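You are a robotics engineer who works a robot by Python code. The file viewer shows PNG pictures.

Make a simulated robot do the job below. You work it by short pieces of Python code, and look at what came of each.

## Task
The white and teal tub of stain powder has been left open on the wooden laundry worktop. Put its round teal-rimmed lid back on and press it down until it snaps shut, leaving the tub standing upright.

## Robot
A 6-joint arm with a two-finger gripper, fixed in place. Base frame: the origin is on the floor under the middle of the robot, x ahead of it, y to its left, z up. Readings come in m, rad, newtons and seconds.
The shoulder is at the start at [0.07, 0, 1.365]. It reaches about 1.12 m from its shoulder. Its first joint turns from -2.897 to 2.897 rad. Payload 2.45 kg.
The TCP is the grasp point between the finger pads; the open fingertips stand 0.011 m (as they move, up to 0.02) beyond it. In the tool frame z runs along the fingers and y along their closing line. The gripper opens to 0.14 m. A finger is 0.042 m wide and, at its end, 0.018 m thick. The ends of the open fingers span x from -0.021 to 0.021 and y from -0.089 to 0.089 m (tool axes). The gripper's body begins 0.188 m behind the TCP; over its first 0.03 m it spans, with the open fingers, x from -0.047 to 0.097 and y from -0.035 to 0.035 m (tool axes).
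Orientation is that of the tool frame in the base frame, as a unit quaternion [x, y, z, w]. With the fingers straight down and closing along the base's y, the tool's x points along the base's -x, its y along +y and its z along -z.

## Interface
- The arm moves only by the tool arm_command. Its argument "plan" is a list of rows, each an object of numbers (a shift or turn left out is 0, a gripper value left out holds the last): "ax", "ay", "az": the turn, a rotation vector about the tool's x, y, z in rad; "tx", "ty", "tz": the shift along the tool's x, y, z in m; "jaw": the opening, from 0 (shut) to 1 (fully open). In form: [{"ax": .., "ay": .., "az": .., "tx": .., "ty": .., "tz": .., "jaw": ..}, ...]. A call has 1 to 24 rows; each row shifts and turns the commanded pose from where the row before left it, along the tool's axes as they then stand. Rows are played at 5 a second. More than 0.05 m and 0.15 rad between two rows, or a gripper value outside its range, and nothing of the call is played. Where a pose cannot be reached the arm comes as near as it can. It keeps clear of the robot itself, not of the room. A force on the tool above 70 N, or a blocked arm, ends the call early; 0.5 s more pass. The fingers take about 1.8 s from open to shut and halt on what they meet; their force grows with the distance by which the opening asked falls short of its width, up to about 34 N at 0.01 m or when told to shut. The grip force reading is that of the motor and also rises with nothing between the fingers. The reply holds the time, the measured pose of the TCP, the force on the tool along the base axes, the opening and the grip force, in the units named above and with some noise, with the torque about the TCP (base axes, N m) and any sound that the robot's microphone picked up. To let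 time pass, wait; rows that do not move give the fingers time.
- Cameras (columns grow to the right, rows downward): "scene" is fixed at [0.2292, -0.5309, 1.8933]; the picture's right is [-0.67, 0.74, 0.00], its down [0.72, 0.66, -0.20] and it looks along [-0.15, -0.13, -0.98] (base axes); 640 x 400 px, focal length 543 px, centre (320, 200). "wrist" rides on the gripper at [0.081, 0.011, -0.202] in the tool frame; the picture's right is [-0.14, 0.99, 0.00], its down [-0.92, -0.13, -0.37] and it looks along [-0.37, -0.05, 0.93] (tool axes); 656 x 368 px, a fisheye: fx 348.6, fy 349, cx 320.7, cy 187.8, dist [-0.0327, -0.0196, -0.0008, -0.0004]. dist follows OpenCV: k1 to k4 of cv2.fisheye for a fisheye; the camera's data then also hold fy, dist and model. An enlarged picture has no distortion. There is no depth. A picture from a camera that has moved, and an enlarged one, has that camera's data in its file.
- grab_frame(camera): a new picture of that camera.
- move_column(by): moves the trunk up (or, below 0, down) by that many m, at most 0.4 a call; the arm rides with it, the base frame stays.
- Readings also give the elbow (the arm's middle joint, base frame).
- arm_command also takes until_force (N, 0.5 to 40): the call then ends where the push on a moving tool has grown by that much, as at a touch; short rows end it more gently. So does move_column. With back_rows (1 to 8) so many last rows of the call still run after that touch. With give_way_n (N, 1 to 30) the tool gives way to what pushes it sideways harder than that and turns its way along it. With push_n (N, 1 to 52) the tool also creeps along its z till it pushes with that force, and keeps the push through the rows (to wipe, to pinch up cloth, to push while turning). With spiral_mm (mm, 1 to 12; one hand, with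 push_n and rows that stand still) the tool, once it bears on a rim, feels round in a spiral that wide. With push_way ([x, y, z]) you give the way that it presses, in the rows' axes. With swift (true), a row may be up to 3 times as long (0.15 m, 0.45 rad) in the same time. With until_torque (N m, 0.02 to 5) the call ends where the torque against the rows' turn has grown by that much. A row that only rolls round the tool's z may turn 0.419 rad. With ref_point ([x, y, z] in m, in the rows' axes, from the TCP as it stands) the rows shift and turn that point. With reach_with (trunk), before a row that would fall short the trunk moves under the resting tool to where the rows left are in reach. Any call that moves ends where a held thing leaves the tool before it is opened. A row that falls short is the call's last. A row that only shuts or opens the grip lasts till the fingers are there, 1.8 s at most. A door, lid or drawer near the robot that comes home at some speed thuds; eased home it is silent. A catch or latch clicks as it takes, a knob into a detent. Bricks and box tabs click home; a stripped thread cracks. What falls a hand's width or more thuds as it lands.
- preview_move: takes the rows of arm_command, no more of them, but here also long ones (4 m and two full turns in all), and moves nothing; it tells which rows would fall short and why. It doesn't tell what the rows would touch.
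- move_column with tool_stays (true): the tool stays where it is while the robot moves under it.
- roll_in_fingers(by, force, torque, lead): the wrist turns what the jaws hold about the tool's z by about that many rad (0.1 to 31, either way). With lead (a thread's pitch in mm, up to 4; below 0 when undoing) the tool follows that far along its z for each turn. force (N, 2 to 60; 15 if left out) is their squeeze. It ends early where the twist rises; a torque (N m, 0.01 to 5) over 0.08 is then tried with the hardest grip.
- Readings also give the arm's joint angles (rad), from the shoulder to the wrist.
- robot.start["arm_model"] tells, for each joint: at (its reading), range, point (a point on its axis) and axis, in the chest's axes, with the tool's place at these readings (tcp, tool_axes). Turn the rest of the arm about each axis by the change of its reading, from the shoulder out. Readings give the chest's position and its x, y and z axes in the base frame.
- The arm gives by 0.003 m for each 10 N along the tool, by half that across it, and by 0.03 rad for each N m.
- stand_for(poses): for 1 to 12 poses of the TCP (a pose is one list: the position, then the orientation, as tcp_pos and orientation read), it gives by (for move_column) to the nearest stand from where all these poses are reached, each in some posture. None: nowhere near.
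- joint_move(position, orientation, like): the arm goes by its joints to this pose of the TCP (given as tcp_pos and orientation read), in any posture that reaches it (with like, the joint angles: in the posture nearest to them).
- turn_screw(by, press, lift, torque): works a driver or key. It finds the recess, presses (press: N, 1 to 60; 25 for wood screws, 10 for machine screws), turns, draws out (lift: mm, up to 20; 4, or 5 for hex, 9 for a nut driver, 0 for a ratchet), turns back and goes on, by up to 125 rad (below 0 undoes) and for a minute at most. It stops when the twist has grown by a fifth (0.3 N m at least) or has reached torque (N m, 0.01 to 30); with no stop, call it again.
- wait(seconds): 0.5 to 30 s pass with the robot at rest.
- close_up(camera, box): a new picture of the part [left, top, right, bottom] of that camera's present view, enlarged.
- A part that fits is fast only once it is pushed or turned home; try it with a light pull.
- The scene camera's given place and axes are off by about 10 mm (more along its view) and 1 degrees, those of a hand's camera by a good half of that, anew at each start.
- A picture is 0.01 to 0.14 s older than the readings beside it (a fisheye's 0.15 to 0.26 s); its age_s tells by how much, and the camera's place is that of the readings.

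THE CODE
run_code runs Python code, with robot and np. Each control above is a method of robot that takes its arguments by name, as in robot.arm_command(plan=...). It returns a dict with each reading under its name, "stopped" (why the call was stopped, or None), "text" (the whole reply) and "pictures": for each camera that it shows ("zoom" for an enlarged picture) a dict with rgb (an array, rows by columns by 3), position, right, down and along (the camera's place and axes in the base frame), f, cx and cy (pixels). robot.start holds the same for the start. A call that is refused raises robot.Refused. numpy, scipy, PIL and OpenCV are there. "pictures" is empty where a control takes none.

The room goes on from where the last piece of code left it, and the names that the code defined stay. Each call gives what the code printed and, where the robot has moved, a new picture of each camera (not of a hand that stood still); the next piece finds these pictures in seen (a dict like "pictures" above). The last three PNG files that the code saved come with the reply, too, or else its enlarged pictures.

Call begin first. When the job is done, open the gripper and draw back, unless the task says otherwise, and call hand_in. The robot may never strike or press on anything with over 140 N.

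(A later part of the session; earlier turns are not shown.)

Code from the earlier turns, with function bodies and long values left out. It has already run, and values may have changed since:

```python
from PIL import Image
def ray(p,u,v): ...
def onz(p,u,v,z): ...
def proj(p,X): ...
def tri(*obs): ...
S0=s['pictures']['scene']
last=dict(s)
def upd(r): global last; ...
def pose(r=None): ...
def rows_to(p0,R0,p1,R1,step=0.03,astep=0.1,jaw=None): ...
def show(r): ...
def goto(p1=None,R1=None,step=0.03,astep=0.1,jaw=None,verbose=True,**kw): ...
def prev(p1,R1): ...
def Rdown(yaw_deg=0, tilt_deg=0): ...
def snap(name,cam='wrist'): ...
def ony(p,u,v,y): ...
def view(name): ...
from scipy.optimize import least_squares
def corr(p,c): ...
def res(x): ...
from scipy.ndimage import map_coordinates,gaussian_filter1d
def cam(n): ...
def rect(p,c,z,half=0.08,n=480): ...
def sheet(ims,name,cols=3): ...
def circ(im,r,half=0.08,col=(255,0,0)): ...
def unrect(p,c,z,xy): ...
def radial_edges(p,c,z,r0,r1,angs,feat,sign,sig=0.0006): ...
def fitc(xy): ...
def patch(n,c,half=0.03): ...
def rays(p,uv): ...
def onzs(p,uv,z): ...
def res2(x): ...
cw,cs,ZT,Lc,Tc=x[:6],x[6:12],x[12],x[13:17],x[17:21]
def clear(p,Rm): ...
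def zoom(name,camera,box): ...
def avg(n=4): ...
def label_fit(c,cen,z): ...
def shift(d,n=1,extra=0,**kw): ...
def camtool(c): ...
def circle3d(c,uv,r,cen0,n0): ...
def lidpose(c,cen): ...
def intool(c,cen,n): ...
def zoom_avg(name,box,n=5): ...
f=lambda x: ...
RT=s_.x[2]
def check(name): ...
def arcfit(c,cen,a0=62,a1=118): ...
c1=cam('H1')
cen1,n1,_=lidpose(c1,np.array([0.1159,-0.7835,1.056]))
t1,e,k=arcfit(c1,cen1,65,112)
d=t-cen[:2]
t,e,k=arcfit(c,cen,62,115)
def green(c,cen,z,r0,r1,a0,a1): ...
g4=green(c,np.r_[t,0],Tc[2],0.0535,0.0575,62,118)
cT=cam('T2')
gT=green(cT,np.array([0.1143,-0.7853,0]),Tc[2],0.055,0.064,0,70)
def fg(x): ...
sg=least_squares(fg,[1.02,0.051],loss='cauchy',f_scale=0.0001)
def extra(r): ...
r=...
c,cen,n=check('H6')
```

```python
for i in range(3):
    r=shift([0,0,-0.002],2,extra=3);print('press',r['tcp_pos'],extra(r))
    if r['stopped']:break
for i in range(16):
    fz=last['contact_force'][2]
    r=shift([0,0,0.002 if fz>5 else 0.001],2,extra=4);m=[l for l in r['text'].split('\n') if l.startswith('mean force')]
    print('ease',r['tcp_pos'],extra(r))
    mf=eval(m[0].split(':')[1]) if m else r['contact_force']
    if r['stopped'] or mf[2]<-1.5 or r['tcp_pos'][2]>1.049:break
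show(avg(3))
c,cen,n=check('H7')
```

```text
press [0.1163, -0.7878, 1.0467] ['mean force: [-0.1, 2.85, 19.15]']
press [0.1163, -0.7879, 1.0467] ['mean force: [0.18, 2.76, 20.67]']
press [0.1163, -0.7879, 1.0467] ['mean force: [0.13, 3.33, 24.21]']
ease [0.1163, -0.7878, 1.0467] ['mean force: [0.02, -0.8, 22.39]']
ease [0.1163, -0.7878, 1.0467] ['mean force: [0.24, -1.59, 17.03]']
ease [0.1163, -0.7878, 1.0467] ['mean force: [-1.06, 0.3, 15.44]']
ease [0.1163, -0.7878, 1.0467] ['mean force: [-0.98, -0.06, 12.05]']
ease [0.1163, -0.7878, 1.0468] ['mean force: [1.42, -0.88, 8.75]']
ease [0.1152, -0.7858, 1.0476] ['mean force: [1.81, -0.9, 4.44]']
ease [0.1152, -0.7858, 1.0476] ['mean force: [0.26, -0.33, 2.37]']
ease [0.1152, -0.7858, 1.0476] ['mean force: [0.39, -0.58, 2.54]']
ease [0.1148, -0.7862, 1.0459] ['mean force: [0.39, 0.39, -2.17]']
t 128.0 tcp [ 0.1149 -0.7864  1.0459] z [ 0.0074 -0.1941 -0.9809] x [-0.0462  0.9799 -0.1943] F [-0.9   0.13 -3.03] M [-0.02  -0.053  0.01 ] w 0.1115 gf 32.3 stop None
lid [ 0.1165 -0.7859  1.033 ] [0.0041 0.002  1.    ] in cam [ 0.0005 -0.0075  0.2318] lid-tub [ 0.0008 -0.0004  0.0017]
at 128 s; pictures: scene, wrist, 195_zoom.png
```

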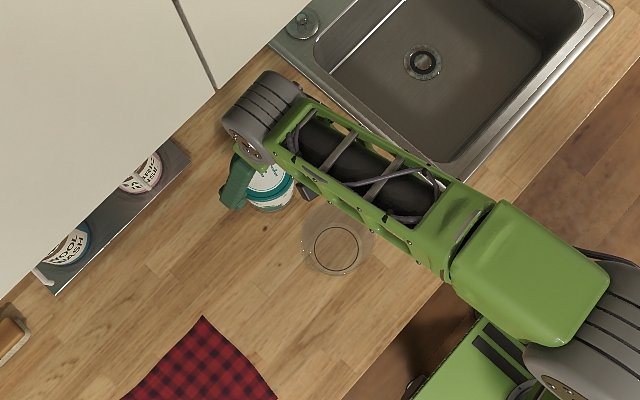

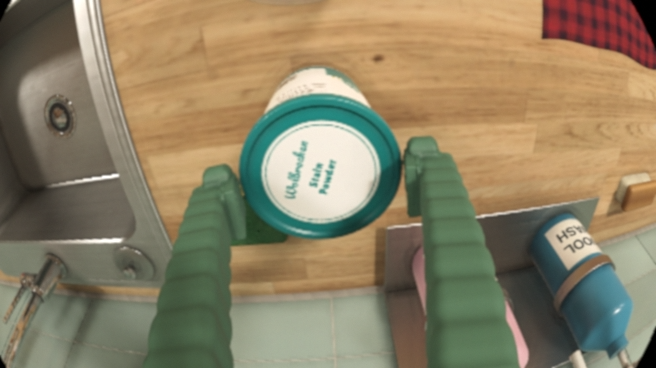

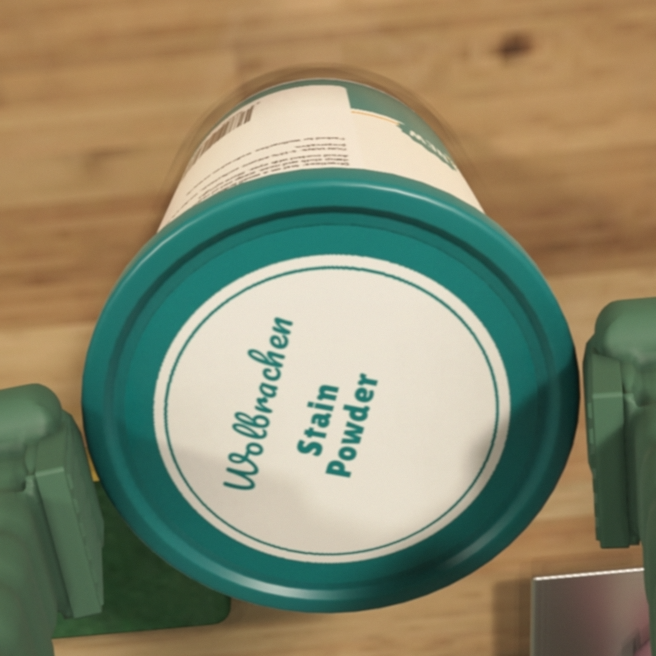

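```python
r=shift([0,0,-0.0025],2,extra=4);print(extra(r))
r=upd(robot.arm_command(plan=[{'jaw':1.0},{'tx':0.0},{'tx':0.0}]));print(extra(r));show(avg(1))
r=shift([0,0,0.022],4);show(avg(1))
for p,Rm in (([0.116,-0.755,1.09],Rdown(3,17)),([0.116,-0.70,1.15],Rdown(3,22))):
    print('clear',clear(p,Rm));r=goto(p,Rm,step=0.015,astep=0.04);avg(1)
    if r['stopped']:break
snap('tmp');uv=proj(cam('tmp'),[0.116,-0.786,1.0])[0]
c=zoom('F1','wrist',[uv[0]-75,uv[1]-75,uv[0]+75,uv[1]+75])
cen,n,e=lidpose(c,np.array([0.116,-0.786,1.033]));print(cen,n,e)
```

```text
['mean force: [-1.57, -0.61, 2.74]']
['mean force: [-0.36, -0.39, 0.82]']
t 131.2 tcp [ 0.1162 -0.7848  1.0438] z [ 0.0076 -0.1941 -0.981 ] x [-0.049   0.9797 -0.1942] F [-0.4  0.  -0.3] M [ 0.03  0.01 -0.01] w 0.1393 gf 0.0 stop None
t 132.9 tcp [ 0.1149 -0.7869  1.0652] z [ 0.0091 -0.1954 -0.9807] x [-0.0488  0.9795 -0.1957] F [-0.2  0.1 -0.1] M [-0.02  0.01  0.02] w 0.1393 gf 0.1 stop None
clear 0.095
t 134.1 tcp [ 0.1162 -0.754   1.0922] z [ 0.0181 -0.2893 -0.9571] x [-0.0545  0.9555 -0.2898] F [0.7, 0.3, -0.4] M [-0.02, 0.02, 0.01] w 0.1393 gf 0.0 stop None
clear 0.15
t 136.3 tcp [ 0.1145 -0.7014  1.1504] z [ 0.0202 -0.3718 -0.9281] x [-0.0451  0.927  -0.3723] F [-0.5, 0.0, 0.3] M [0.04, 0.03, 0.03] w 0.1393 gf 0.1 stop None
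[ 0.1159 -0.7854  1.0323] [ 0.0026 -0.      1.    ] 2.26450607049844e-05
at 137 s; pictures: scene, wrist, 207_zoom.png
```

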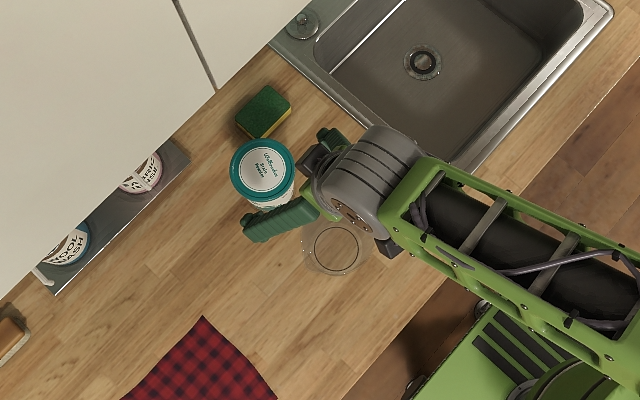

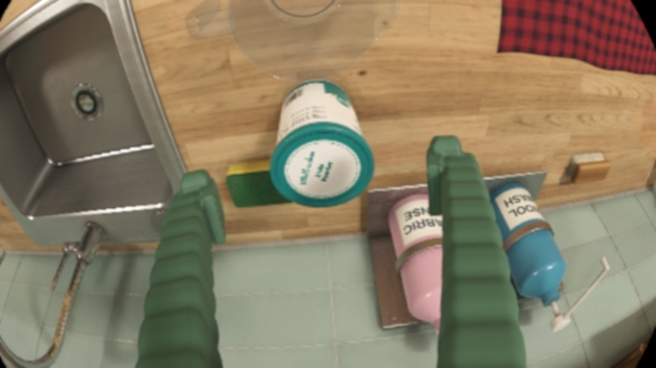

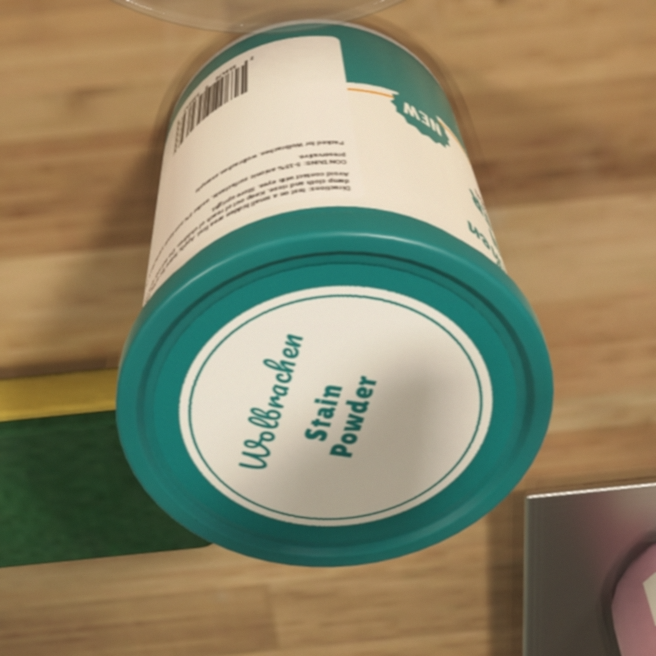

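```python
goto([0.10,-0.60,1.22],Rdown(0,15),step=0.025);avg(1)
goto([-0.15,-0.55,1.25],Rdown(0,5),step=0.035);show(avg(2))
p=snap('SE','scene')
Image.fromarray(np.hstack([S0['rgb'],p['rgb']])).save('cmp.png')
c=zoom('ZE','scene',[210,125,330,225]);Image.fromarray(c['rgb']).save('ze.png')
```

```text
t 138.2 tcp [ 0.1015 -0.5996  1.2177] z [ 0.0042 -0.2648 -0.9643] x [ 0.0006  0.9643 -0.2648] F [-0.6, 0.5, 0.2] M [0.02, 0.02, -0.03] w 0.1393 gf 0.0 stop None
t 140.7 tcp [-0.1474 -0.5513  1.2517] z [-0.0002 -0.0876 -0.9962] x [ 0.0042  0.9961 -0.0876] F [-0.5, 1.3, -0.2] M [0.0, 0.06, -0.01] w 0.1393 gf 0.0 stop None
t 141.7 tcp [-0.1473 -0.5514  1.2516] z [-0.0031 -0.0848 -0.9964] x [ 0.0055  0.9964 -0.0848] F [ 0.2  0.6 -0.1] M [ 0.02  0.01 -0.01] w 0.1393 gf 0.1 stop None
at 142 s; pictures: scene, wrist, cmp.png, ze.png
```

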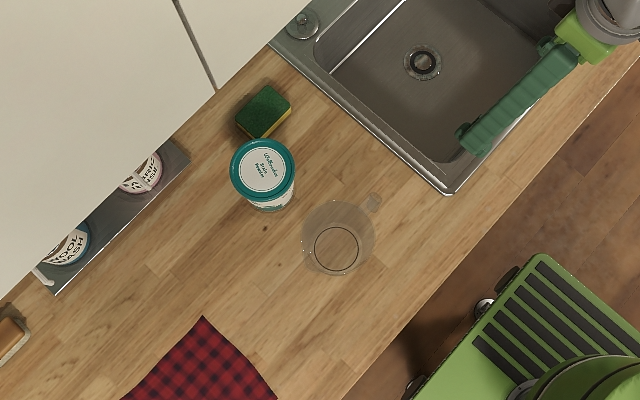

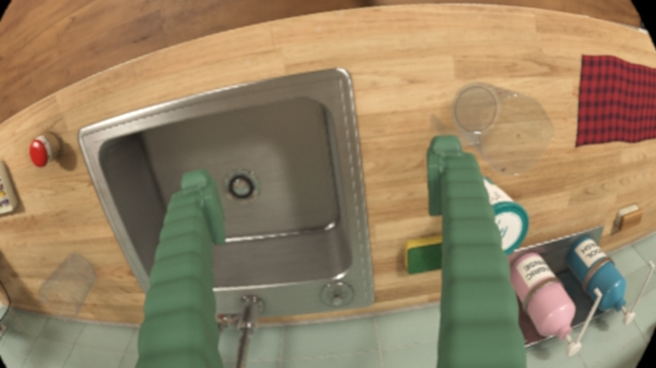

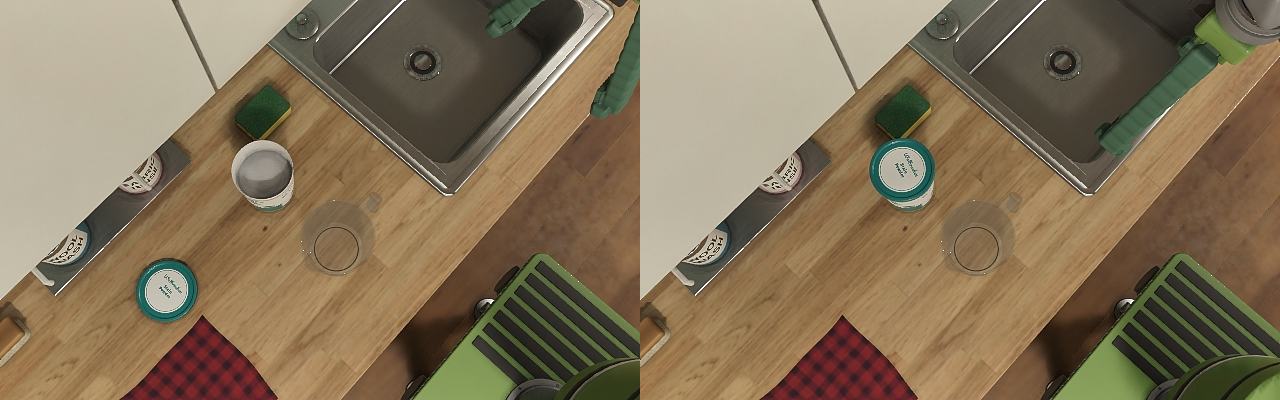

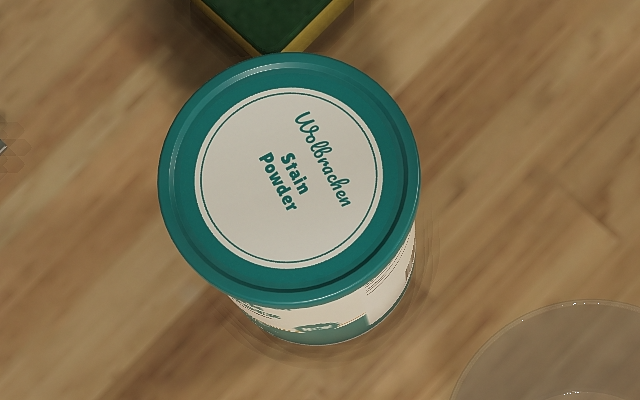

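Request:
hand_in()

```text
Handed in.
```

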